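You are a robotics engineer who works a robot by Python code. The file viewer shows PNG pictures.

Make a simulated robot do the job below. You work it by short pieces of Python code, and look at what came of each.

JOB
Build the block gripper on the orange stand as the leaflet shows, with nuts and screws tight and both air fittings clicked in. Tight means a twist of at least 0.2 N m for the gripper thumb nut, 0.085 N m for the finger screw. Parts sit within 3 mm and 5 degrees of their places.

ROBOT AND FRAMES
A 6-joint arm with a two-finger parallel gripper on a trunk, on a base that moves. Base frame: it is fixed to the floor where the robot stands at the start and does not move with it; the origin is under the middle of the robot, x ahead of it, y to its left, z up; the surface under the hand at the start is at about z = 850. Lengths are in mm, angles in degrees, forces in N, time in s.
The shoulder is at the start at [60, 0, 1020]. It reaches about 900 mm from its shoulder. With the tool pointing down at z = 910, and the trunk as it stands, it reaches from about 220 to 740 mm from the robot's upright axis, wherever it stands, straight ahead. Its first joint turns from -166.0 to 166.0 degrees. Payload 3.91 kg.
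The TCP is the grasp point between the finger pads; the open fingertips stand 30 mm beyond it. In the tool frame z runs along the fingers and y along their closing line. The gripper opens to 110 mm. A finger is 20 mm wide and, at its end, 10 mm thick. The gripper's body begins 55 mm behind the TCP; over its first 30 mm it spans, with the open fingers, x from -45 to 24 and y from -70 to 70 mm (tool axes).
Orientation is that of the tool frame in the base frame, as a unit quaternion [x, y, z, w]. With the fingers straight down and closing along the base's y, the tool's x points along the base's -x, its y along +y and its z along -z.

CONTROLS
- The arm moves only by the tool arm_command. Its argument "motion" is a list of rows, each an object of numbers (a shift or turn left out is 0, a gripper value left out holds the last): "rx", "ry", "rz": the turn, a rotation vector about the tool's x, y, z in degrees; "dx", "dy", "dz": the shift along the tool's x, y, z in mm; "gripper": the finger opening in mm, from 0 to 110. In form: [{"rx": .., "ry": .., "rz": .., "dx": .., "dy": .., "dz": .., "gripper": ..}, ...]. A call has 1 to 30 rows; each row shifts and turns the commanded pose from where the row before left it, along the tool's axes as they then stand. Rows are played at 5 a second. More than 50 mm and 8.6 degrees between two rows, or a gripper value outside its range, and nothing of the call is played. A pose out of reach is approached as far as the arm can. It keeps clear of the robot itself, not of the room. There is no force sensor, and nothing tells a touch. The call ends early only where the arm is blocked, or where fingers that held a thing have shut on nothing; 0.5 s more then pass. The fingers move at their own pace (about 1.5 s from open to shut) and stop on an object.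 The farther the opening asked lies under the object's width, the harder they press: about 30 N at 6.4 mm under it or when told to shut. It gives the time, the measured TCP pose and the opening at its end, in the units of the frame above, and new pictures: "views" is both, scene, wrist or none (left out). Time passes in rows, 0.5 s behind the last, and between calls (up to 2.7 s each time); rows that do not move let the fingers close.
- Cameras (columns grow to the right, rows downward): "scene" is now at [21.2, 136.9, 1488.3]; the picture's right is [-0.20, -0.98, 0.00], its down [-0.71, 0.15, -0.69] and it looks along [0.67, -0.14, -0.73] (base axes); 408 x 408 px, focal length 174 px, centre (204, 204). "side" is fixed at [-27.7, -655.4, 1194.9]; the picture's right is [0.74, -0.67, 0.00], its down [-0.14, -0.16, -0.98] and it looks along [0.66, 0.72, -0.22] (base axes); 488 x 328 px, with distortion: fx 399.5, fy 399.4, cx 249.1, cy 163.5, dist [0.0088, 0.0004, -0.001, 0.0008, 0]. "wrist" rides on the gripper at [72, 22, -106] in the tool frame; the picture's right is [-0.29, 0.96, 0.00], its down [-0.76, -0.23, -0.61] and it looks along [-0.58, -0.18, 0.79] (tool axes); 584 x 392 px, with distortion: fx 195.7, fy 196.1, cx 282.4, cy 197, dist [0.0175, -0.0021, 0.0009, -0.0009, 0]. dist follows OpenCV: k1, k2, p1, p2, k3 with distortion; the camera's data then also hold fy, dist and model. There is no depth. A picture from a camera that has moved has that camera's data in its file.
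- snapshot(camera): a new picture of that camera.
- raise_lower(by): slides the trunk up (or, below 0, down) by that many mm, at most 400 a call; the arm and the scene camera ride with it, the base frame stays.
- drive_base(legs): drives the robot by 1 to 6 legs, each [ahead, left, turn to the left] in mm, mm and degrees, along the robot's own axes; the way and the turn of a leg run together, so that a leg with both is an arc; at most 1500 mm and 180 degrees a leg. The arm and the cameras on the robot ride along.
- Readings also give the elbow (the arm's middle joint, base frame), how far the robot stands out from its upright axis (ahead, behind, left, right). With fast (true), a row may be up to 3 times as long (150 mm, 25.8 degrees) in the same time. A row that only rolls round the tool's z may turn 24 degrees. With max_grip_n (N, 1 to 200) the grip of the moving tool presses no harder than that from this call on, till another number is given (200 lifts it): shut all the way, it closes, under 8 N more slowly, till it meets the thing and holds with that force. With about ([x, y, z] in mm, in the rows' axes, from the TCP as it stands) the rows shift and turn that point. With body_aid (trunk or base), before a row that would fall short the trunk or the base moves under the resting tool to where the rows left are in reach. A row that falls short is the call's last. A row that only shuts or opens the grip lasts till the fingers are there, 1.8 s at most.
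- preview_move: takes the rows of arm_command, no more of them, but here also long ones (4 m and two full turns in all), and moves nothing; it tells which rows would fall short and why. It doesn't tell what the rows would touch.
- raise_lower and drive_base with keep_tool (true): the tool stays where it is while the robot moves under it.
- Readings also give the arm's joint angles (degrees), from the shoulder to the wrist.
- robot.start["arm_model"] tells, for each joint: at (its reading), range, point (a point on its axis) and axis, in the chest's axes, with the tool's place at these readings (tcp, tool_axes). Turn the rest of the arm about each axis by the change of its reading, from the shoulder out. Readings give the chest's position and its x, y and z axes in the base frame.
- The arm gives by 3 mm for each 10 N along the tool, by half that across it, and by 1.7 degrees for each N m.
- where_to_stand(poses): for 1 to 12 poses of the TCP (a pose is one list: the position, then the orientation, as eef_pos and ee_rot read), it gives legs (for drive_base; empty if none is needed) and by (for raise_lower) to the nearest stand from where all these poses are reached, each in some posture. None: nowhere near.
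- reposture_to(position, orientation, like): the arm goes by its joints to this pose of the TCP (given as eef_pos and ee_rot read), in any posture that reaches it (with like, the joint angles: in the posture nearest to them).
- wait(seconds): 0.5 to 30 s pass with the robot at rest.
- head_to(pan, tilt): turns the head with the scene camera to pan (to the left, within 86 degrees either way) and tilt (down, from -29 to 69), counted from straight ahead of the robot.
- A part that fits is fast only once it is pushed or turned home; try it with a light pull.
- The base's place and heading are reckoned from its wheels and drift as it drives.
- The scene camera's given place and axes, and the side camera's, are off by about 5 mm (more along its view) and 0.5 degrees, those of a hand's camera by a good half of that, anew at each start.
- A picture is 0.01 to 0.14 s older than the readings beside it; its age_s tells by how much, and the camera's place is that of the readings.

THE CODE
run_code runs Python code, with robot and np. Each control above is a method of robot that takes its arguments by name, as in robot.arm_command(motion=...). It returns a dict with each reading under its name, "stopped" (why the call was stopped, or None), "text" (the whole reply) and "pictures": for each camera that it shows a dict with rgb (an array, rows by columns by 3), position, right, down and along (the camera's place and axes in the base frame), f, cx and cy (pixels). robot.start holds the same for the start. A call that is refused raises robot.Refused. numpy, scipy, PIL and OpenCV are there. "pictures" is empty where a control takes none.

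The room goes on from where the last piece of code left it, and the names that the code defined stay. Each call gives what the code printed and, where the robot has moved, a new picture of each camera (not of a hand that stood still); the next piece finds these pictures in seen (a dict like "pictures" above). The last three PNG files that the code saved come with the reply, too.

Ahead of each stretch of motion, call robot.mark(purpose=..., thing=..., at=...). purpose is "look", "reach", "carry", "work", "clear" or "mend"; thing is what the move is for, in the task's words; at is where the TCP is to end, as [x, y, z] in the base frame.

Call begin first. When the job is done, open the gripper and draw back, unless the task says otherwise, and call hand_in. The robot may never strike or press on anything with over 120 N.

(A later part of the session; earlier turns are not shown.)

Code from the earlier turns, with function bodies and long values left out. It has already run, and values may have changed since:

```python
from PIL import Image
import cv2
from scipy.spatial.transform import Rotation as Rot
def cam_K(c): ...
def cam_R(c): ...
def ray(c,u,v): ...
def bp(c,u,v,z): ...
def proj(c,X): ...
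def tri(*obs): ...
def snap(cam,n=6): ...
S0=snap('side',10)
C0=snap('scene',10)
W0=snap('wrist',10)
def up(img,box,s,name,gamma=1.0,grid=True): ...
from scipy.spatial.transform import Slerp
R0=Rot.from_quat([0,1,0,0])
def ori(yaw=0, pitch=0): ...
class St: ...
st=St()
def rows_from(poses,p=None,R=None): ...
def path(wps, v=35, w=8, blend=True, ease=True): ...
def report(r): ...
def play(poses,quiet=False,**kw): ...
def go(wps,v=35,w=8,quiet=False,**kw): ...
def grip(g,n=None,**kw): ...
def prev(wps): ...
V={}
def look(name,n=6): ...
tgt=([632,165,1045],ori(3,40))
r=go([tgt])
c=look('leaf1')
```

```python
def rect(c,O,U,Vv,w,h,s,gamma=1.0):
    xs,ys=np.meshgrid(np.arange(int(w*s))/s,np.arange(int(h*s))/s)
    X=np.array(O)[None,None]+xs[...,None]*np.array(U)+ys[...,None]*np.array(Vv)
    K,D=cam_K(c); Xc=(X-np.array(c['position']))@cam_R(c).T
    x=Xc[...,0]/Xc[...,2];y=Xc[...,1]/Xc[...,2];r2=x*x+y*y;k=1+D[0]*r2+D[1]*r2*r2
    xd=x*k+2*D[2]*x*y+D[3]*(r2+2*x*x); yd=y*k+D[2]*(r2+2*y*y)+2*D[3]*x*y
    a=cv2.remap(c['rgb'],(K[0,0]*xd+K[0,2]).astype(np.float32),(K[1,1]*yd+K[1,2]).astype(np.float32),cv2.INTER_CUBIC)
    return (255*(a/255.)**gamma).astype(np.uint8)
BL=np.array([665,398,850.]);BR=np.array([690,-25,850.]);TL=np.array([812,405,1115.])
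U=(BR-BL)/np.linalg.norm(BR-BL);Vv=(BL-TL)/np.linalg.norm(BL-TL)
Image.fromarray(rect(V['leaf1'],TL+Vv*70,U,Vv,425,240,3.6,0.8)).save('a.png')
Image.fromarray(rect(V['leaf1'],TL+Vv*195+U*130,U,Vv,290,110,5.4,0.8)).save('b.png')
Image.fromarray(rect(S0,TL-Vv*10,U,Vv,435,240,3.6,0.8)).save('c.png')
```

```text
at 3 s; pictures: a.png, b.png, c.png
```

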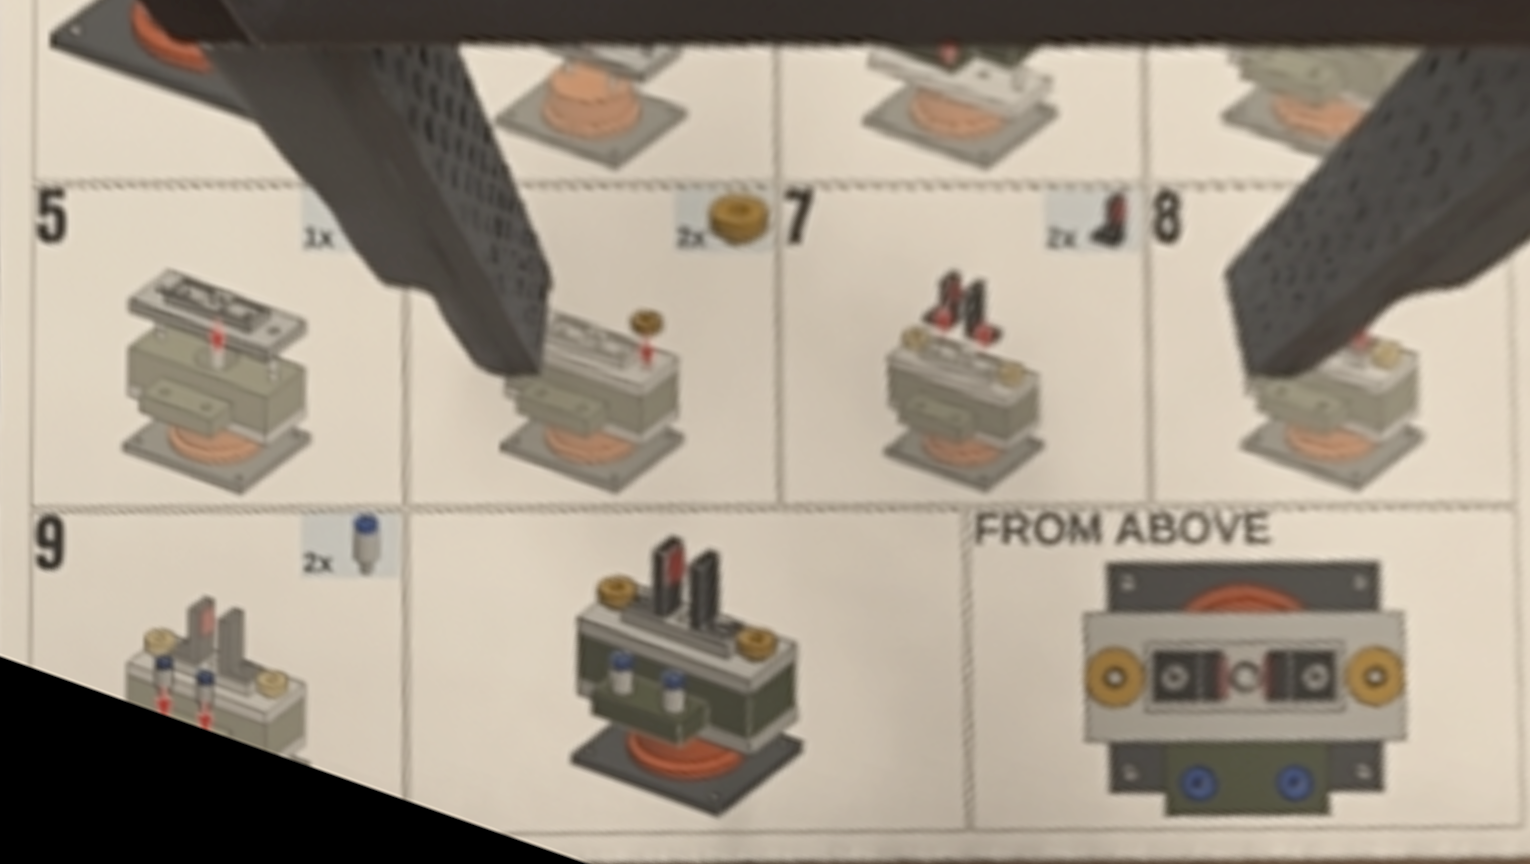

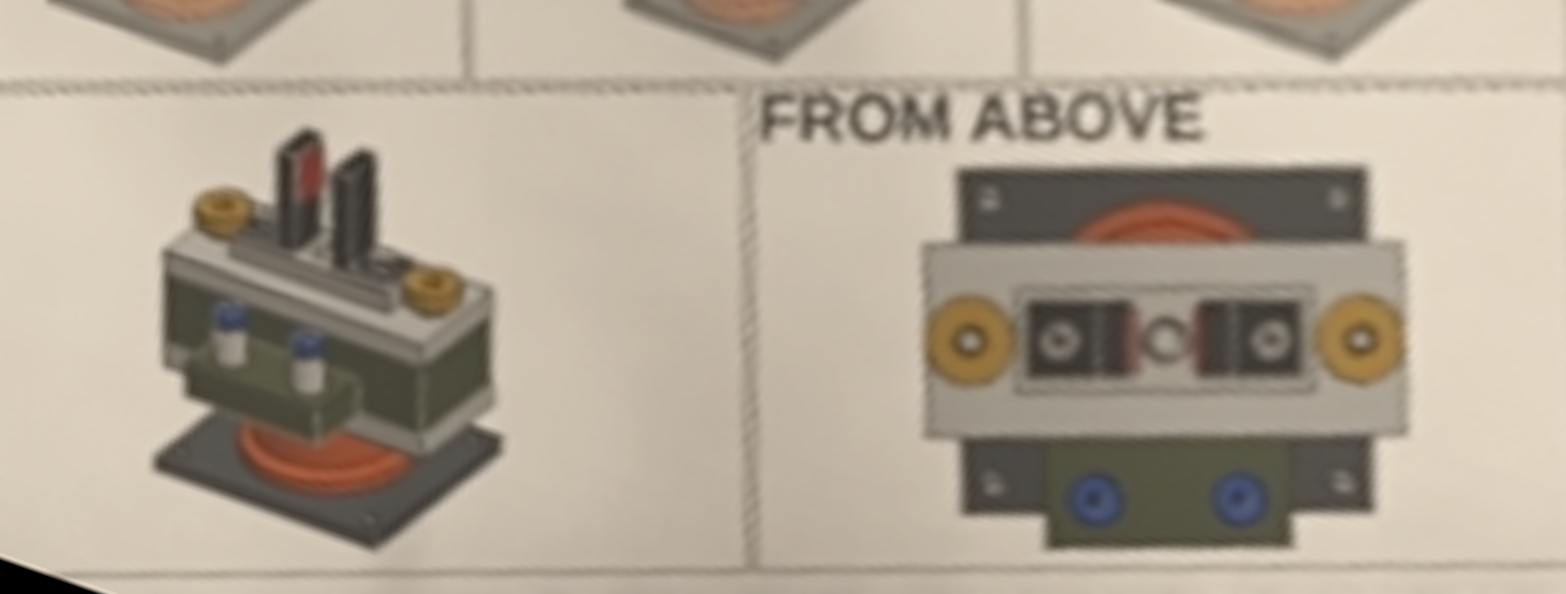

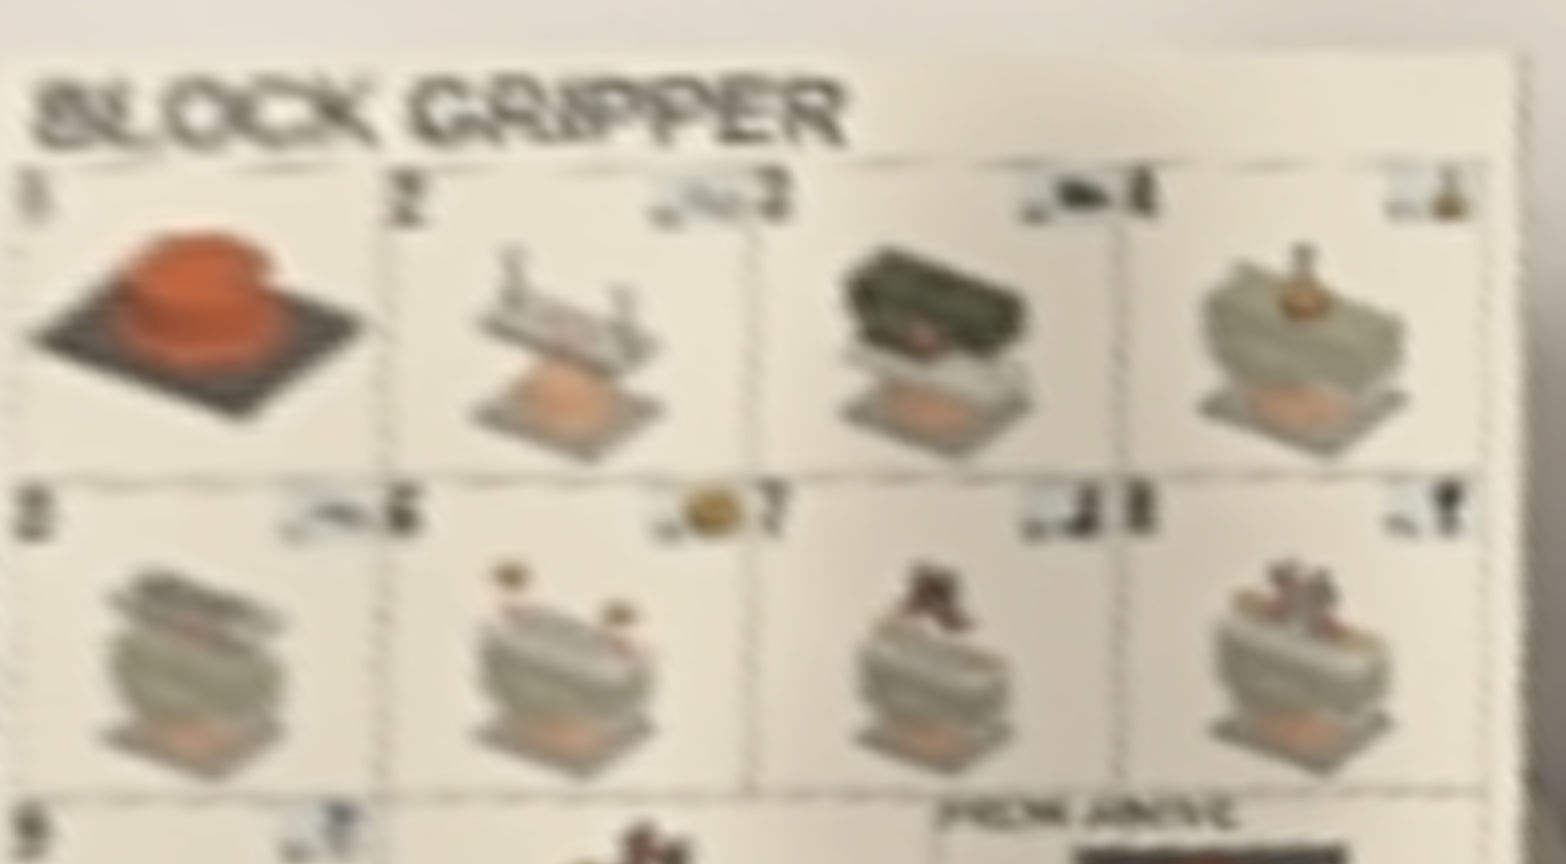

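```python
for k,c in V.items():
    print(k,c['tR'].inv().apply(c['position']-c['tp']), (c['tR'].inv()*Rot.from_matrix(cam_R(c).T)).as_rotvec(degrees=True))
print('cover corner',tri((S0,350.5,211.5),(C0,213.8,168.7)))
print('cover hole R',tri((S0,405.3,219.8),(C0,232.8,168.2)))
print('fingB top',tri((S0,334.8,198),(C0,218,173),(V['leaf1'],116,162)))
for z in (700,800,850): print('torso',bp(C0,186,314,z),bp(C0,240,295,z))
print('table edge',bp(C0,113,266,850),bp(C0,280,228,850))
print('legs',bp(C0,161,306,0),bp(C0,252,281,0),bp(C0,256,268,0))
ps=[[852,-180,880]+list(ori(-80).as_quat()),[767,-335,900]+list(ori(-80).as_quat()),[520,374,882]+list(ori(0).as_quat()),[425,110,900]+list(ori(0).as_quat()),[540,13,1100]+list(ori(0).as_quat())]
print(robot.where_to_stand(poses=ps)['text'])
up(seen['scene']['rgb'],(90,180,340,408),5,'a.png')
up(seen['side']['rgb'],(0,100,300,328),4,'b.png',0.7)
```

```text
w0 [  73.    21.7 -105.9] [-25.88 -34.77 102.47]
leaf1 [  73.05   19.43 -106.16] [-25.68 -34.6  102.47]
cover corner (array([859.01, -93.37, 857.05]), [array([ 4.3, -6.1]), array([-0.6,  3.3])])
cover hole R (array([ 879.49, -224.77,  849.68]), [array([ 0.5, -0.6]), array([-0.1,  0.3])])
fingB top (array([760.56, -99.57, 906.3 ]), [array([ 0.5, -2.5]), array([0.9, 2. ]), array([5.3, 2.2])])
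torso [188.35 173.66 700.  ] [210.72 -56.17 700.  ]
torso [167.14 169.   800.  ] [186.68 -31.68 800.  ]
torso [156.54 166.67 850.  ] [174.66 -19.43 850.  ]
table edge [367.58 416.1  850.  ] [ 401.05 -289.1   850.  ]
legs [426.94 384.88   0.  ] [ 460.72 -361.86    0.  ] [ 557.51 -438.96    0.  ]
legs: [[300.0, 0.0, 0.0], [0.0, 0.0, -15.0]]
by: -100.0
at 3 s; pictures: scene, wrist, side, a.png, b.png
```

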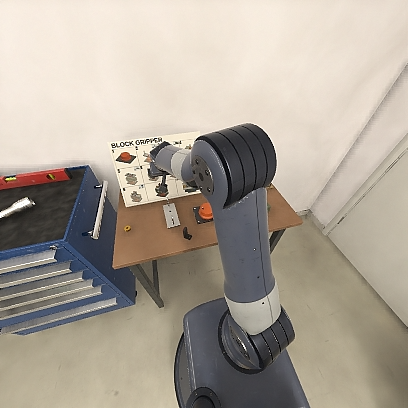

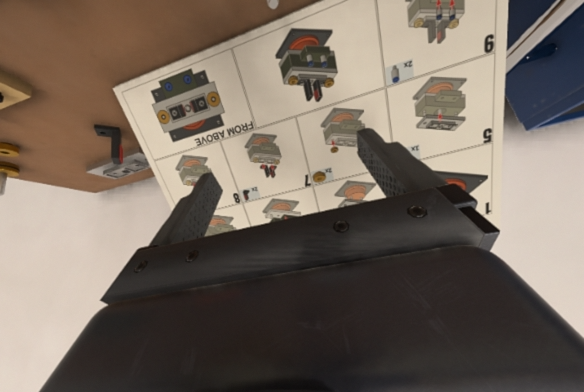

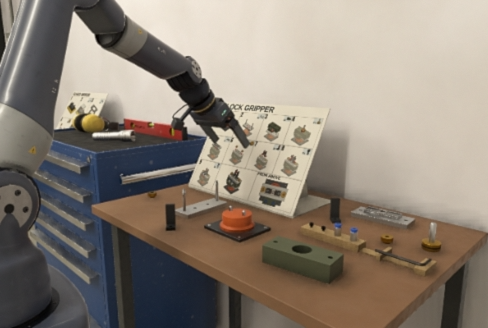

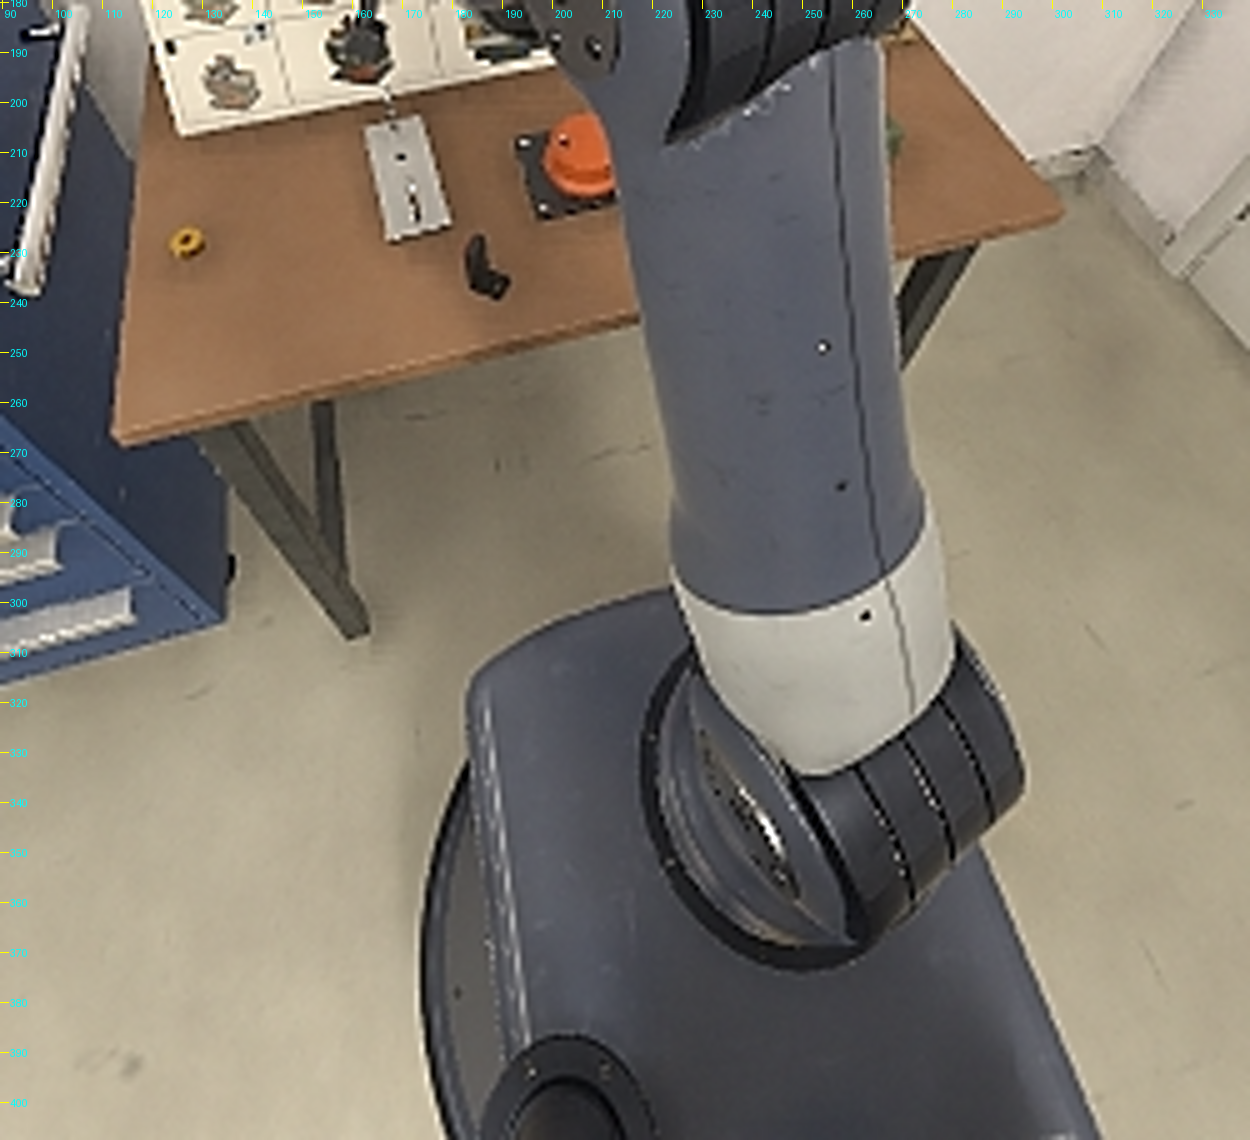

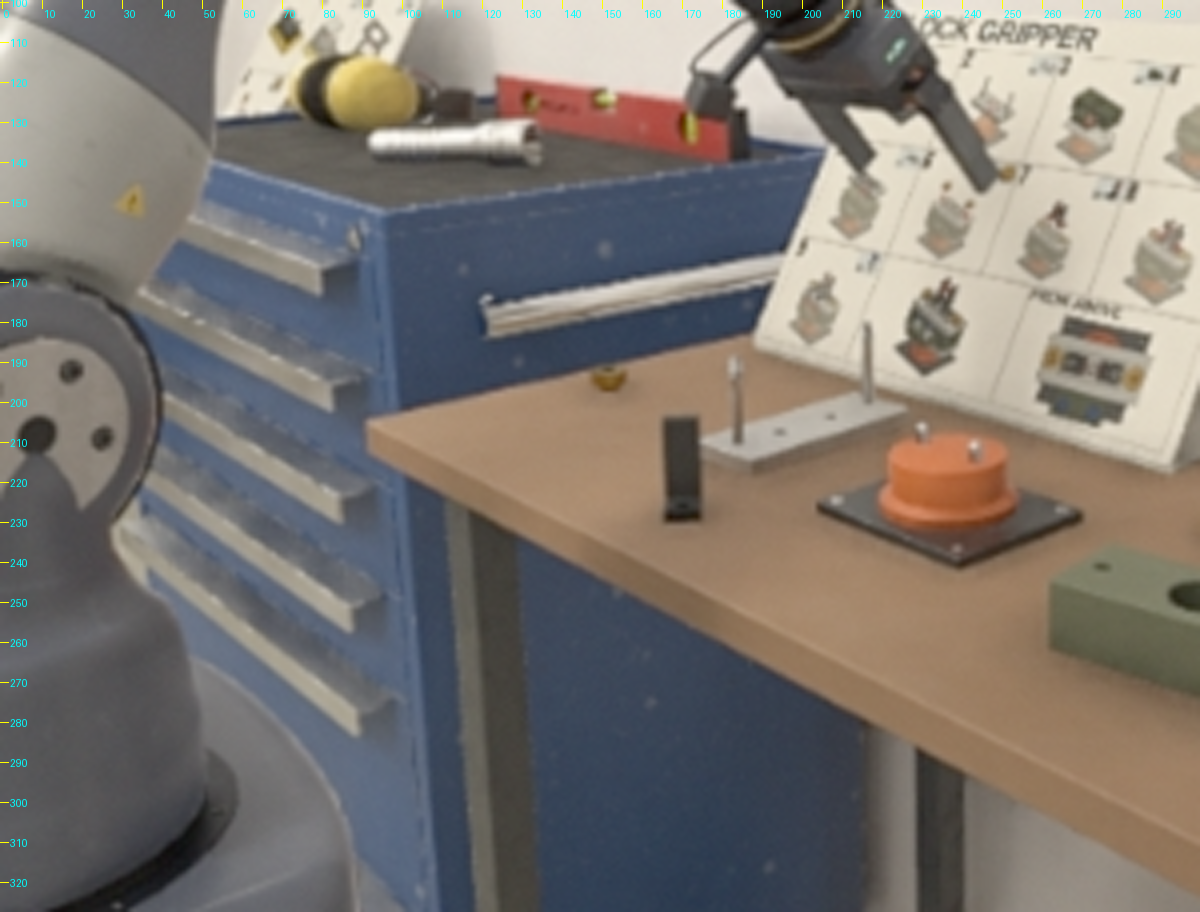

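```python
robot.mark(purpose='reach',thing='base plate with studs',at=[558,178,882])
r=robot.drive_base(legs=[[150,-60,0]],keep_tool=True); print(r['text']); st.last=r
c=look('leaf2')
print(c['position'],V['leaf1']['position'])
st.p=np.array(r['eef_pos'],float); st.R=Rot.from_quat(r['ee_rot'])
r=go([([558,178,985],ori(6.5))]); print(r['text'])
c=look('plate1'); S1=snap('side')
for k,c in V.items():
    print(k,c['tR'].inv().apply(c['position']-c['tp']), (c['tR'].inv()*Rot.from_matrix(cam_R(c).T)).as_rotvec(degrees=True))
up(c['rgb'],(60,0,520,240),3.3,'a.png')
```

```text
time_s: 6.8
eef_pos: [629.3, 161.9, 1043.6]
ee_rot: [-0.028, 0.94, 0.009, 0.341]
finger_gap: 109.7
joint angles: [-36.4, 16.5, 0.0, 99.9, -38.0, 34.8, 59.2]
elbow: [270.0, -18.1, 1375.9]
trunk travel left (down, up): [-460.0, 130.0]
robot x, y, heading: [148.0, -63.6, 0.0]
stands out: [513.0, 296.0, 296.0, 296.0]
chest position: [147.2, -59.1, 1019.3]
chest axes: [[1.0, 0.0016, -0.0003], [-0.0016, 1.0, -0.0009], [0.0003, 0.0009, 1.0]]
head pan, tilt: [-11.7, 46.5]
[ 504.1  176.2 1079.3] [ 509.7  176.6 1078.4]
t 8.8 pos [557.5, 181.0, 985.6] err [-0.5  3.   0.6] rot err [-0.01  0.23 -0.08] gap 109.7 J [-34.2, 26.2, 0.0, 88.8, 0.2, 65.2, 27.7]  
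time_s: 8.8
eef_pos: [557.5, 181.0, 985.6]
ee_rot: [-0.056, 0.998, 0.0, -0.002]
finger_gap: 109.7
joint angles: [-34.2, 26.2, 0.0, 88.8, 0.2, 65.2, 27.7]
elbow: [316.2, 13.7, 1360.0]
joints allow a turn about the tool's z of: [140.0, -200.0]
trunk travel left (down, up): [-460.0, 130.0]
robot x, y, heading: [147.9, -63.5, 0.0]
stands out: [468.0, 296.0, 311.0, 296.0]
chest position: [147.3, -59.0, 1019.3]
chest axes: [[1.0, 0.0016, -0.0005], [-0.0016, 1.0, -0.001], [0.0005, 0.001, 1.0]]
head pan, tilt: [-11.7, 46.5]
w0 [  73.    21.7 -105.9] [-25.88 -34.77 102.47]
leaf1 [  73.05   19.43 -106.16] [-25.68 -34.6  102.47]
leaf2 [  72.36   21.55 -107.02] [-25.74 -34.78 102.58]
plate1 [  73.16   19.89 -106.5 ] [-25.8  -34.71 102.63]
at 9 s; pictures: scene, wrist, side, a.png
```

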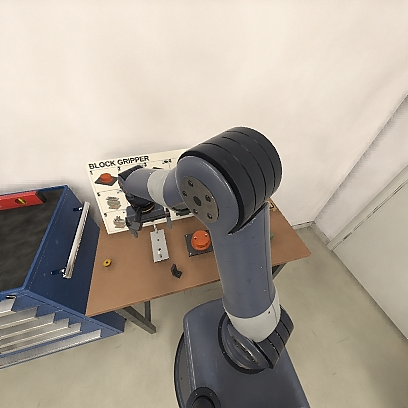

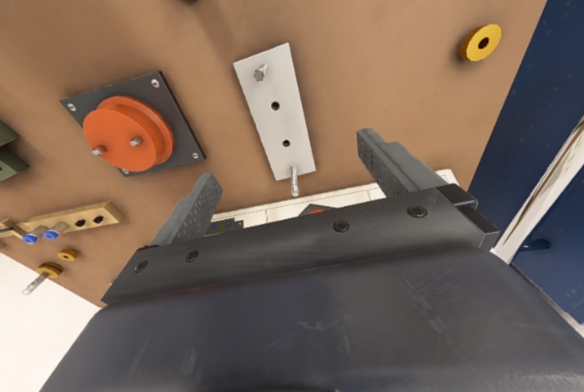

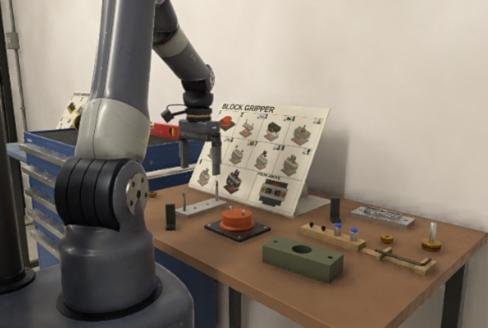

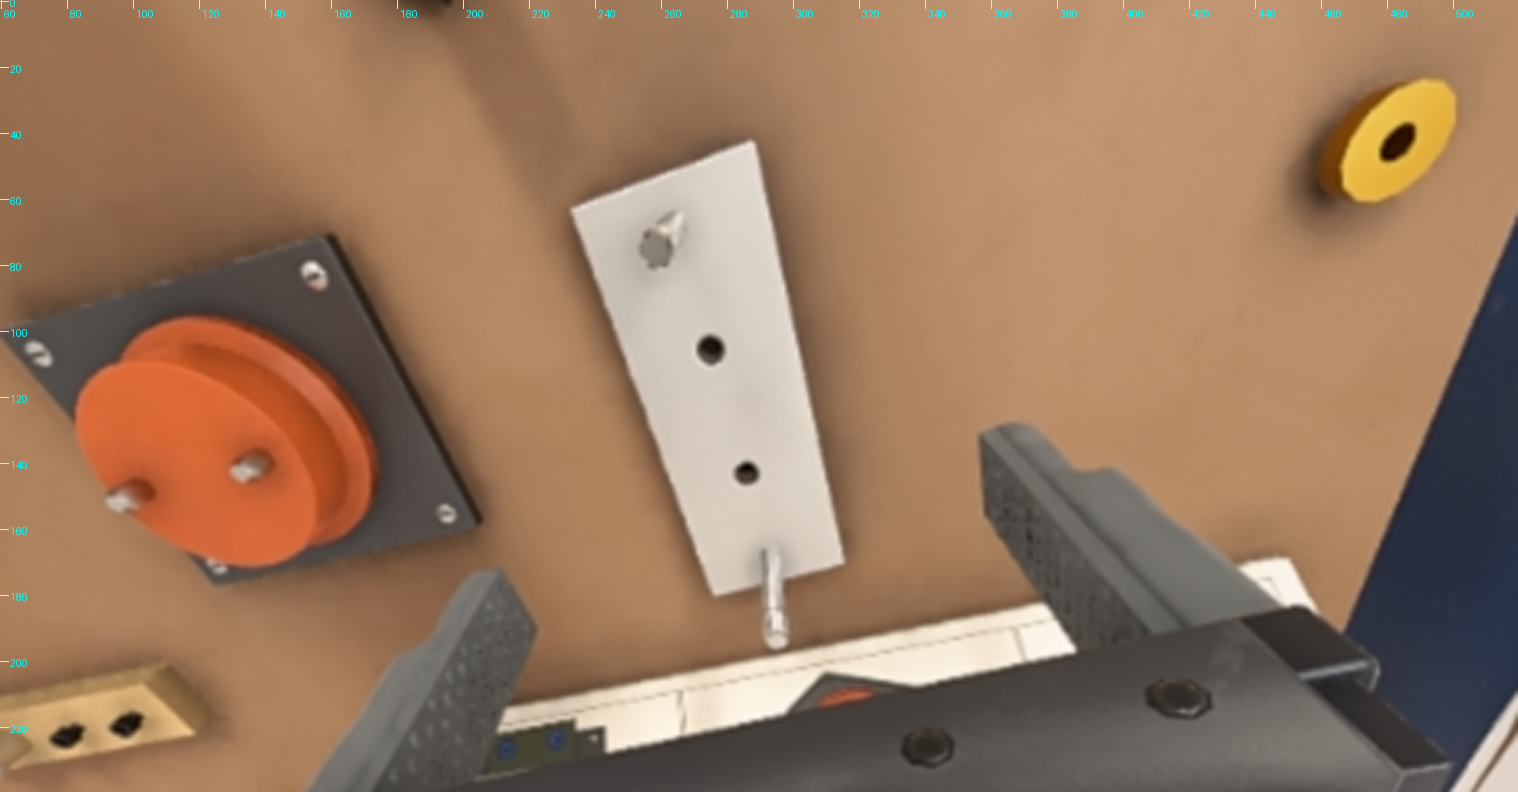

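```python
from scipy.optimize import least_squares
from scipy.ndimage import map_coordinates
from PIL import ImageDraw
PAR={};PRI={};E={};OBS={}
def par(n,v,s=None,keep=False):
    if not(keep and n in PAR): PAR[n]=float(v)
    PRI[n]=(float(v),s if s else 30.)
def pars(pre,**k):
    for a,b in k.items():
        if isinstance(b,tuple): par(pre+'.'+a,*b)
        else: par(pre+'.'+a,b)
D6=['x','y','z','a','b','c']
def par6(n,sp,sr):
    for i,k in enumerate(D6): par(n+'.'+k,0,sp if i<3 else sr,keep=True)
def rv2m(v): return cv2.Rodrigues(np.radians(np.array(v,float)))[0]
def get6(P,n): return np.array([P[n+'.x'],P[n+'.y'],P[n+'.z']]),rv2m([P[n+'.a'],P[n+'.b'],P[n+'.c']])
M_p=np.array([72.4,21.5,-106.3]); M_R=rv2m([-25.78,-34.72,102.55])
par6('mount',3,.35); par6('side',7,.7)
def toolpose(P,vn):
    c=V[vn]; dp,dR=get6(P,'v_'+c.get('posename',vn)); return c['cp']+dp,dR@c['cR']
def campose(P,vn):
    c=V[vn]
    if c.get('side'):
        dp,dR=get6(P,'side'); return S0['position']+dp,dR@S0R
    p,R=toolpose(P,vn); dp,dR=get6(P,'mount'); return p+R@(M_p+dp),R@dR@M_R
S0R=cam_R(S0).T
def pj_c(c,Xc):
    D=c['dist'];x=Xc[...,0]/Xc[...,2];y=Xc[...,1]/Xc[...,2];r2=x*x+y*y;k=1+D[0]*r2+D[1]*r2*r2
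    return np.stack([c['f']*(x*k+2*D[2]*x*y+D[3]*(r2+2*x*x))+c['cx'],c['fy']*(y*k+D[2]*(r2+2*y*y)+2*D[3]*x*y)+c['cy']],-1)
def pj(vn,X,P=None):
    p,R=campose(P or PAR,vn); return pj_c(V[vn],(np.array(X,float)-p)@R)
def ray2(vn,u,v):
    p,R=campose(PAR,vn);K,D=cam_K(V[vn]);q=cv2.undistortPoints(np.array([[[u,v]]],float),K,D)[0,0];d=R@np.array([q[0],q[1],1]);return p,d/np.linalg.norm(d)
def bp2(vn,u,v,z):
    p,d=ray2(vn,u,v);return p+d*(z-p[2])/d[2]
def tri2(*obs):
    A=np.zeros((3,3));b=np.zeros(3)
    for vn,u,v in obs:
        p,d=ray2(vn,u,v);M=np.eye(3)-np.outer(d,d);w=(V[vn]['f']/(900 if V[vn].get('side') else 200))**2;A+=w*M;b+=w*M@p
    X=np.linalg.solve(A,b);return X,[np.round(pj(vn,X)-[u,v],1) for vn,u,v in obs]
def Rz(a): a=np.radians(a);c,s=np.cos(a),np.sin(a);return np.array([[c,-s,0],[s,c,0],[0,0,1.]])
INST={}
def inst(n,kind,x,y,z,yaw,held=False,sp=30,sz=None,tilt=None,syaw=20):
    # z may be an expression; held: pose is in the hand frame (tool frame flipped so z is up)
    INST[n]=dict(kind=kind,held=held,z=z if isinstance(z,str) else None,tilt=tilt)
    par(n+'.x',x,sp);par(n+'.y',y,sp);par(n+'.yaw',yaw,syaw)
    if not isinstance(z,str): par(n+'.z',z,sz or 1.)
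    if tilt: par(n+'.ta',0,tilt);par(n+'.tb',0,tilt)
FL=np.diag([-1.,1,-1])
def zsum(P,s): return sum((-P[k[1:]] if k[0]=='-' else P[k]) for k in s.split('+'))
def ipose(P,n,vn=None):
    I=INST[n]; p=np.array([P[n+'.x'],P[n+'.y'],zsum(P,I['z']) if I['z'] else P[n+'.z']]);R=Rz(P[n+'.yaw'])
    if I['tilt']: R=rv2m([P[n+'.ta'],P[n+'.tb'],0])@R
    if I.get('R0') is not None: R=R@I['R0']
    if I['held'] and vn:
        tp,tR=toolpose(P,vn);p=tp+tR@FL@p;R=tR@FL@R
    return p,R
def epts(P,vn,n,e,t):
    p,R=ipose(P,n,vn); g=E[INST[n]['kind']](P)[e]; t=np.asarray(t,float)
    if g[0]=='L': X=np.array(g[1])+t[:,None]*(np.array(g[2])-np.array(g[1]))
    elif g[0]=='C': X=np.array(g[1])+g[2]*np.stack([np.cos(2*np.pi*t),np.sin(2*np.pi*t),0*t],1)
    elif g[0]=='P': X=np.array(g[1])+0*t[:,None]
    elif g[0]=='S':
        a,b=np.array(g[1],float),np.array(g[2],float);cp=(campose(P,vn)[0]-p)@R;ax=(b-a)/np.linalg.norm(b-a);w=cp-a;w-=ax*(w@ax);d=np.linalg.norm(w);w/=d;s=np.cross(ax,w);r=abs(g[3]);k=min(r/d,1)
        X=a+t[:,None]*(b-a)+r*k*w+g[3]*np.sqrt(1-k*k)*s
    return X@R.T+p
def handmask(vn):
    c=V[vn];m=np.zeros(c['rgb'].shape[:2],np.uint8)
    if c.get('side'): return m
    cv2.fillPoly(m,[np.array([[133,245],[452,180],[480,200],[584,330],[584,392],[35,392],[98,302]])],1)
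    g=c['gap']/2;dp,dR=get6(PAR,'mount')
    for s in(1,-1):
      for (z0,th) in ((31,11.5),(4,17.5),(-30,22)):
        X=np.array([[x,s*y,z] for x in(-11,11) for y in(g-.8,g+th) for z in(-56,z0)])
        cv2.fillConvexPoly(m,cv2.convexHull(np.round(pj_c(c,(X-M_p-dp)@(dR@M_R))).astype(np.int32)),1)
    return m
def find(vn,n,edges,rng=3,thr=6,step=1.5):
    c=V[vn];img=cv2.GaussianBlur(c['rgb'].astype(np.float32),(0,0),.5);m=handmask(vn);H,W=m.shape
    for e in edges:
        t0,t1=0,1
        if not isinstance(e,str): e,t0,t1=e
        g=E[INST[n]['kind']](PAR)[e]
        if g[0]!='C' and (t0,t1)==(0,1): t0,t1=.06,.94
        tt=np.linspace(t0,t1,40);L=np.linalg.norm(np.diff(pj(vn,epts(PAR,vn,n,e,tt)),axis=0),axis=1).sum()
        t=np.linspace(t0,t1,int(np.clip(L/step,5,40)))
        uv=pj(vn,epts(PAR,vn,n,e,t));d=pj(vn,epts(PAR,vn,n,e,t+1e-4))-uv;d/=np.linalg.norm(d,axis=1)[:,None];nr=np.stack([-d[:,1],d[:,0]],1)
        s=np.arange(-rng-.5,rng+.51,.1);Q=uv[:,None]+s[None,:,None]*nr[:,None]
        I=np.stack([map_coordinates(img[...,k],[Q[...,1],Q[...,0]],order=3,mode='nearest') for k in range(3)],-1)
        G=np.linalg.norm(I[:,10:]-I[:,:-10],axis=-1);s2=s[5:-5]
        pk=np.zeros_like(G);pk[:,1:-1]=(G[:,1:-1]>=G[:,2:])&(G[:,1:-1]>=G[:,:-2])
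        Sx=G*pk*np.exp(-.5*(s2/rng)**2);j=Sx.argmax(1);q=uv+s2[j][:,None]*nr
        ok=(Sx.max(1)>thr)&(q[:,0]>2)&(q[:,0]<W-3)&(q[:,1]>2)&(q[:,1]<H-3)
        qi=np.clip(np.round(q).astype(int),0,[W-1,H-1]);ui=np.clip(np.round(uv).astype(int),0,[W-1,H-1]);ok&=(m[qi[:,1],qi[:,0]]==0)&(m[ui[:,1],ui[:,0]]==0)
        key=(vn,n,e,round(t0,2))
        if ok.sum()>=2: OBS[key]=dict(t=t[ok],uv=q[ok],n=nr[ok],w=np.sqrt(min(1,6/ok.sum()))/.4)
        else: OBS.pop(key,None)
def point(vn,n,e,u,v,s=.4): OBS[(vn,n,e,0)]=dict(t=np.zeros(2),uv=np.array([[u,v]]*2,float),n=np.eye(2),w=1/s)
class Rec(dict):
    def __init__(s,d): super().__init__(d);s.used=set()
    def __getitem__(s,k): s.used.add(k);return super().__getitem__(k)
def ores(P,k):
    o=OBS[k]
    if 'fn' in o: return np.atleast_1d(o['fn'](P))
    return ((pj(k[0],epts(P,k[0],k[1],k[2],o['t']),P)-o['uv'])*o['n']).sum(1)*o['w']
SIG={}
def solve(free=None,it=3,verbose=True):
    dep={}
    for k in OBS:
        R_=Rec(PAR);ores(R_,k);u=[n for n in R_.used if free is None or any(n.startswith(f) for f in free)]
        if u: dep[k]=u
    names=sorted({n for u in dep.values() for n in u});ix={n:i for i,n in enumerate(names)}
    for _ in range(it):
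        A=np.diag([1/PRI[n][1]**2 for n in names]);b=np.array([(PRI[n][0]-PAR[n])/PRI[n][1]**2 for n in names]);al=[]
        for k,u in dep.items():
            r=ores(PAR,k);J=np.zeros((len(r),len(u)))
            for j,n in enumerate(u):
                PAR[n]+=1e-3;J[:,j]=(ores(PAR,k)-r)/1e-3;PAR[n]-=1e-3
            if 'fn' in OBS[k]: w=np.ones(len(r))
            else: px=r/OBS[k]['w'];w=1/(1+(px/max(.5,1.5*np.median(abs(px))))**2);al+=list(abs(px))
            ii=[ix[n] for n in u];A[np.ix_(ii,ii)]+=J.T@(J*w[:,None]);b[ii]-=J.T@(w*r)
        d=np.linalg.solve(A,b)
        for n in names: PAR[n]+=d[ix[n]]
    C=np.linalg.inv(A)
    for n in names: SIG[n]=np.sqrt(C[ix[n],ix[n]])
    if verbose: print('median px',np.round(np.median(al),2),'n',len(al))
def show(*pre):
    for p in pre: print(p,' '.join('%s=%.2f(%.1f)'%(n.split('.')[1],PAR[n],SIG.get(n,-1)) for n in PAR if n.startswith(p+'.')))
def overlay(vn,insts,box=None,s=None,name='a.png',gamma=1.,allE=False,pad=10):
    cur=[]
    for n in insts:
        for e in E[INST[n]['kind']](PAR):
            if allE or any(k[:3]==(vn,n,e) for k in OBS): cur.append(pj(vn,epts(PAR,vn,n,e,np.linspace(0,1,40))))
    H,W=V[vn]['rgb'].shape[:2]
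    if box is None:
        a=np.vstack(cur);box=(a[:,0].min()-pad,a[:,1].min()-pad,a[:,0].max()+pad,a[:,1].max()+pad)
    box=[int(max(box[0],0)),int(max(box[1],0)),int(min(box[2],W)),int(min(box[3],H))]
    s=s or max(2,min(12,int(min(1100/(box[2]-box[0]),800/(box[3]-box[1])))))
    im=up(V[vn]['rgb'],box,s,None,gamma);d=ImageDraw.Draw(im);f=lambda q:(q-box[:2]+.5)*s
    for q in cur:
        q=f(q);d.line([tuple(a) for a in q],fill=(0,255,0))
        if np.ptp(q,axis=0).max()<.1: d.ellipse([q[0,0]-3,q[0,1]-3,q[0,0]+3,q[0,1]+3],outline=(0,255,0))
    for k,o in OBS.items():
        if k[0]==vn and k[1] in insts:
            for a in f(o['uv']): d.ellipse([a[0]-1,a[1]-1,a[0]+1,a[1]+1],fill=(255,0,255))
    if name: im.save(name)
    return im
def reg(name,sp=.6,sr=.12):
    c=V[name];c['cp']=st.p.copy();c['cR']=st.R.as_matrix();par6('v_'+name,sp,sr)
def look(name,n=6,sp=.6,sr=.12):
    c=snap('wrist',n); c['tp']=np.array(st.last['eef_pos'],float); c['tR']=Rot.from_quat(st.last['ee_rot']); c['gap']=st.last['finger_gap']; c['J']=st.last['joint angles']; V[name]=c; reg(name,sp,sr)
    s=snap('side',n); s.update(side=True,posename=name,cp=c['cp'],cR=c['cR']); V[name+'_s']=s; return c
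reg('plate1'); S1.update(side=True,posename='plate1',cp=V['plate1']['cp'],cR=V['plate1']['cR']);V['plate1_s']=S1
W0['cp']=W0['tp'];W0['cR']=W0['tR'].as_matrix();par6('v_w0',4,.4)
def rectE(pre,x0,x1,y0,y1,z): return {pre+'xp':('L',(x1,y0,z),(x1,y1,z)),pre+'xm':('L',(x0,y0,z),(x0,y1,z)),pre+'yp':('L',(x0,y1,z),(x1,y1,z)),pre+'ym':('L',(x0,y0,z),(x1,y0,z))}
def cylE(pre,x,y,z0,z1,r): return {pre+'l':('S',(x,y,z0),(x,y,z1),r),pre+'r':('S',(x,y,z0),(x,y,z1),-r)}
par('T.z',850,5)
pars('pl',L=(70,3),W=(28,3),H=(10,3),pin=(22,2),hr=(3.6,1),stud=(57,2),sh=(68,5),sr=(3.5,1))
def E_plate(P):
    L,W,H=P['pl.L'],P['pl.W'],P['pl.H'];d={**rectE('t',-L,L,-W,W,H),**rectE('b',-L,L,-W,W,0)}
    for s,n in((1,'p'),(-1,'m')):
        d['h'+n]=('C',(s*P['pl.pin'],0,H),P['pl.hr']);d['st'+n]=('P',(s*P['pl.stud'],0,P['pl.sh']));d.update(cylE('s'+n,s*P['pl.stud'],0,H+3,H+40,P['pl.sr']))
    return d
E['plate']=E_plate
pars('sd',L=(60,3),W=(50,3),H=(6,2),R=(33,3),h=(38,5),ph=(50,5))
def E_stand(P):
    L,W,H=P['sd.L'],P['sd.W'],P['sd.H'];d={**rectE('t',-L,L,-W,W,H),**rectE('b',-L,L,-W,W,0)}
    d['top']=('C',(0,0,P['sd.h']),P['sd.R']);d.update(cylE('c',0,0,20,P['sd.h'],P['sd.R']))
    for s,n in((1,'p'),(-1,'m')): d['pt'+n]=('P',(s*P['pl.pin'],0,P['sd.ph']));d['pb'+n]=('C',(s*P['pl.pin'],0,P['sd.h']),3)
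    return d
E['stand']=E_stand
cs=[bp2('plate1',*q,860) for q in((232.7,63),(287.8,42),(315.5,170),(276,180))];print(cs)
m=np.mean(cs,0);inst('plate0','plate',m[0],m[1],'T.z',6.5)
m=bp2('plate1',119,140,888);print(m);inst('stand','stand',m[0],m[1],'T.z',92.5)
overlay('plate1',['plate0','stand'],allE=True)
overlay('plate1_s',['plate0','stand'],allE=True,name='b.png')
overlay('w0',['plate0','stand'],allE=True,name='c.png')
```

```text
[array([487.95, 141.43, 860.  ]), array([481.83, 196.73, 860.  ]), array([620.82, 211.46, 860.  ]), array([626.8 , 155.98, 860.  ])]
[530.84   6.99 888.  ]
at 9 s; pictures: a.png, b.png, c.png
```

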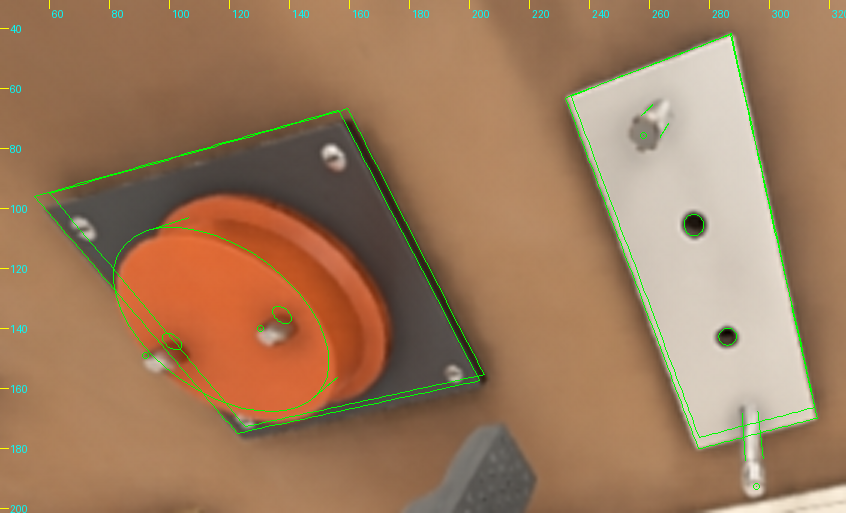

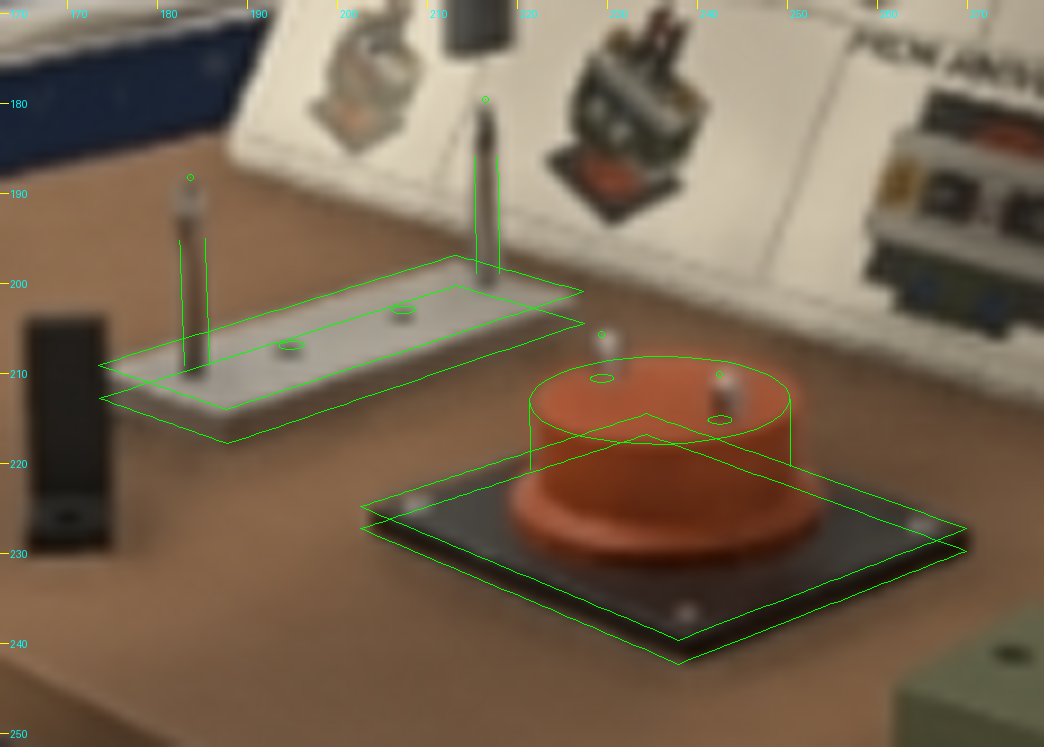

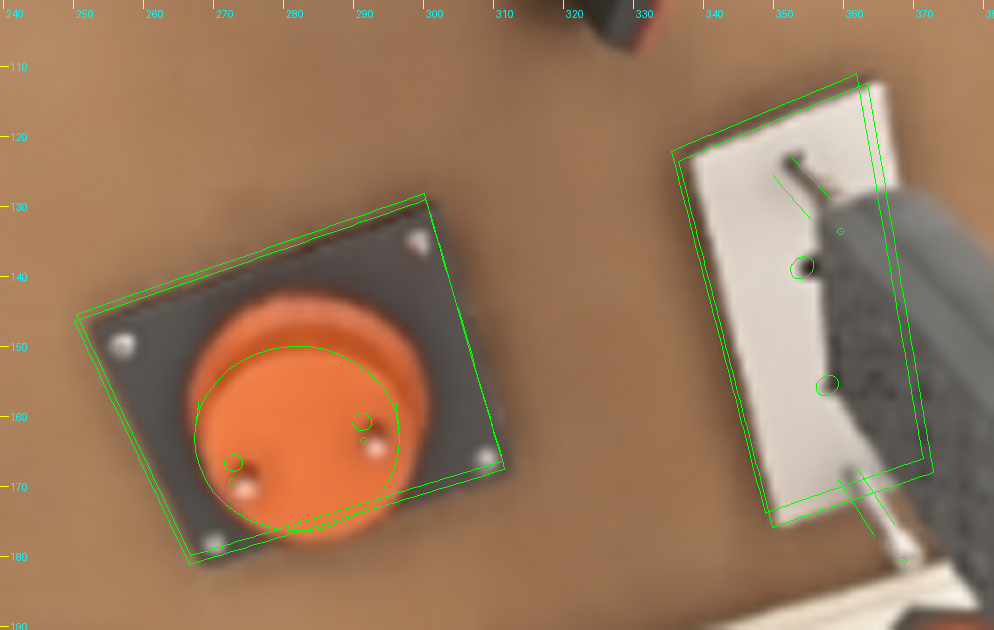

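```python
PAR['stand.x']+=3;PAR['stand.y']+=1.5;PAR['v_w0.y']=-4;PAR['v_w0.x']=-2;PAR['sd.W']=49
for rng in (2.5,1.2):
    find('plate1','plate0',['txp','txm','typ','tym','hp','hm'],rng)
    find('w0','plate0',['txm','tym',('txp',.05,.4),('typ',.03,.2)],rng)
    find('plate1_s','plate0',['tym','txm','typ','txp'],rng)
    find('plate1','stand',['top','typ','bxp',('tym',.6,.95),('txm',.65,.95)],rng)
    find('w0','stand',['top','byp','txp','txm',('tym',.7,.95)],rng)
    find('plate1_s','stand',['top','byp','bxm',('txp',.55,.95),('tym',.05,.4)],rng)
    point('plate1','plate0','stm',258,74.5,.6);point('plate1_s','plate0','stm',183.3,188.7,.6);point('plate1_s','plate0','stp',216.3,180,.6)
    solve()
show('T','pl','sd','plate0','stand','mount','side','v_w0','v_plate1')
def E_hand(P):
    d={}
    for s,n in((1,'p'),(-1,'m')):
        g=E_hand.g/2
        d.update(rectE(n,-10,10,s*g,s*(g+10),-30))
        d[n+'a']=('L',(-10,s*g,-30),(-10,s*g,30));d[n+'b']=('L',(10,s*g,-30),(10,s*g,30))
    return d
E_hand.g=110;E['hand']=E_hand;inst('hand','hand',0,0,0,0,held=True)
overlay('plate1',['plate0','stand'])
overlay('plate1',['hand'],allE=True,name='b.png',s=5)
overlay('plate1_s',['hand'],allE=True,name='c.png',gamma=.6)
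```

```text
median px 0.12 n 666
median px 0.11 n 671
T z=850.04(2.8)
pl L=70.16(0.6) W=28.11(0.2) H=9.99(0.7) pin=22.04(0.3) hr=4.34(0.1) stud=57.71(0.6) sh=68.16(1.4) sr=3.50(1.0)
sd L=60.10(0.5) W=49.70(0.4) H=6.39(0.6) R=34.01(0.3) h=38.76(0.5) ph=50.00(5.0)
plate0 x=554.32(3.2) y=175.73(3.0) yaw=5.97(0.3)
stand x=534.05(3.1) y=6.69(3.0) yaw=92.69(0.4)
mount x=-0.12(2.9) y=-0.23(2.9) z=-0.06(2.5) a=0.07(0.2) b=0.08(0.2) c=-0.01(0.3)
side x=-0.09(5.5) y=1.59(5.7) z=-0.41(4.6) a=0.14(0.2) b=0.07(0.2) c=-0.16(0.3)
v_w0 x=0.92(2.0) y=-2.56(2.2) z=-0.35(2.0) a=-0.13(0.3) b=-0.01(0.3) c=0.17(0.2)
v_plate1 x=-0.02(0.6) y=0.05(0.6) z=0.01(0.6) a=0.00(0.1) b=0.01(0.1) c=-0.01(0.1)
at 9 s; pictures: a.png, b.png, c.png
```

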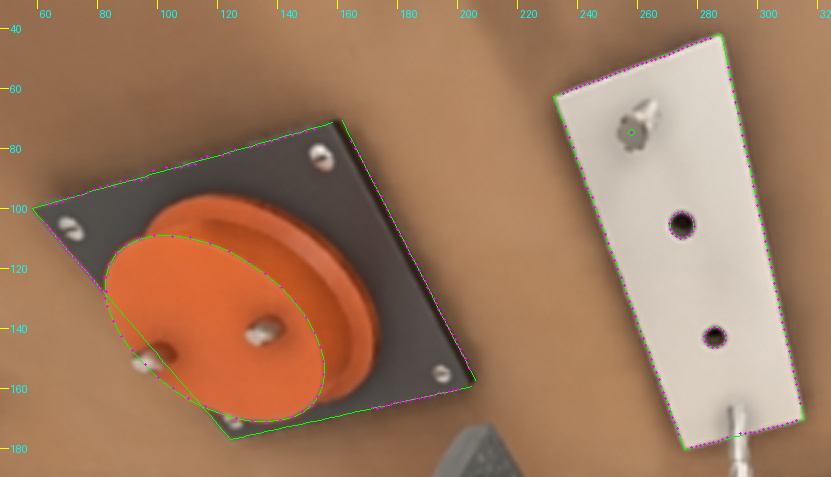

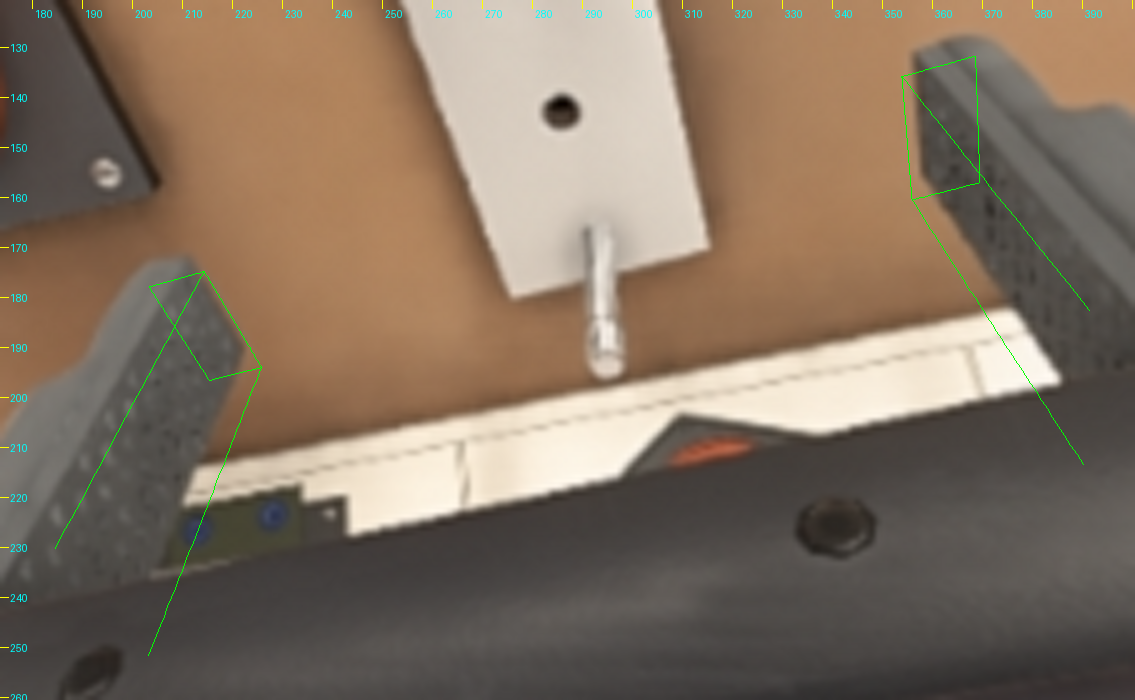

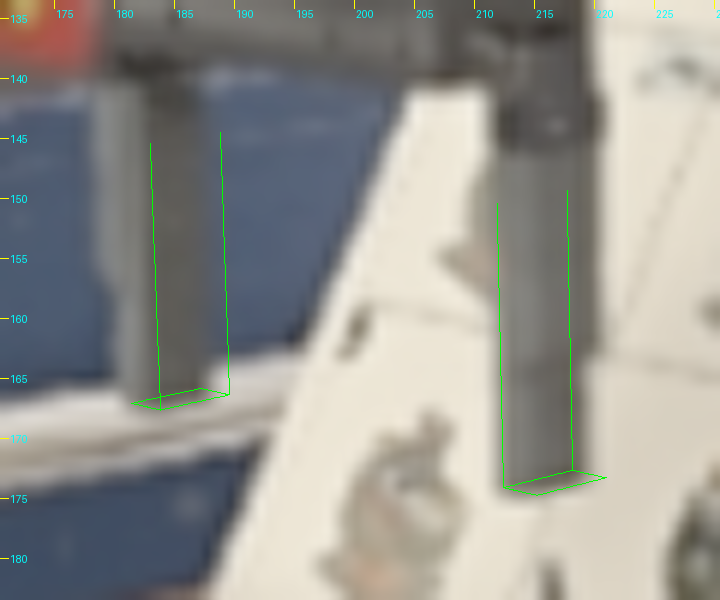

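```python
pars('hd',w=(10,.3),tip=(30,.3),g=(0,.3))
def mkhand(name,gap):
    def f(P):
        d={};w=P['hd.w'];z=-P['hd.tip'];g=gap/2+P['hd.g']
        for s,n in((1,'p'),(-1,'m')):
            d[n+'t']=('L',(-w,s*g,z),(w,s*g,z));d[n+'a']=('L',(-w,s*g,z),(-w,s*g,10));d[n+'b']=('L',(w,s*g,z),(w,s*g,0))
            d[n+'o']=('L',(-w,s*(g+10),z),(w,s*(g+10),z))
        return d
    E[name]=f;inst(name,name,0,0,0,0,held=True,sp=.01,sz=.01,syaw=.01)
mkhand('hand',109.8)
_hm=handmask
def find_nomask(*a,**k):
    global handmask
    handmask=lambda vn:np.zeros(V[vn]['rgb'].shape[:2],np.uint8)
    try: find(*a,**k)
    finally: handmask=_hm
PAR['mount.x']=-4;PAR['mount.z']=4;PAR['mount.y']=0
for rng in(3,1.5,1.2):
    find_nomask('plate1','hand',['pt','pb','mt','mb','pa','ma'],rng);solve(['mount.x','mount.y','mount.z'] if rng==3 else None) if rng<3 else None
    if rng==3:
        sv=dict(OBS);OBS.clear();OBS.update({k:v for k,v in sv.items() if k[1]=='hand'});solve(['mount.x','mount.y','mount.z']);OBS.update(sv)
show('T','pl','hd','plate0','stand','mount','side','v_w0')
overlay('plate1',['hand'],allE=True,name='b.png',s=6)
overlay('plate1_s',['hand'],allE=True,name='c.png',gamma=.6)
```

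```text
median px 0.23 n 98
median px 0.1 n 771
median px 0.1 n 769
T z=847.67(1.8)
pl L=70.18(0.5) W=28.10(0.2) H=10.04(0.7) pin=22.05(0.2) hr=4.34(0.1) stud=57.84(0.6) sh=68.30(1.3) sr=3.50(1.0)
hd w=9.66(0.1) tip=29.97(0.3) g=0.21(0.3)
plate0 x=559.62(1.0) y=175.42(0.7) yaw=5.99(0.3)
stand x=539.38(1.0) y=6.44(1.4) yaw=92.68(0.3)
mount x=-4.88(0.6) y=-1.02(0.6) z=2.51(0.8) a=0.11(0.2) b=-0.04(0.2) c=-0.04(0.2)
side x=2.34(5.1) y=1.19(5.5) z=-0.76(4.3) a=0.06(0.2) b=0.07(0.2) c=-0.28(0.3)
v_w0 x=0.87(1.9) y=-2.04(2.1) z=-0.60(2.0) a=-0.10(0.3) b=0.03(0.3) c=0.16(0.2)
at 9 s; pictures: b.png, c.png
```

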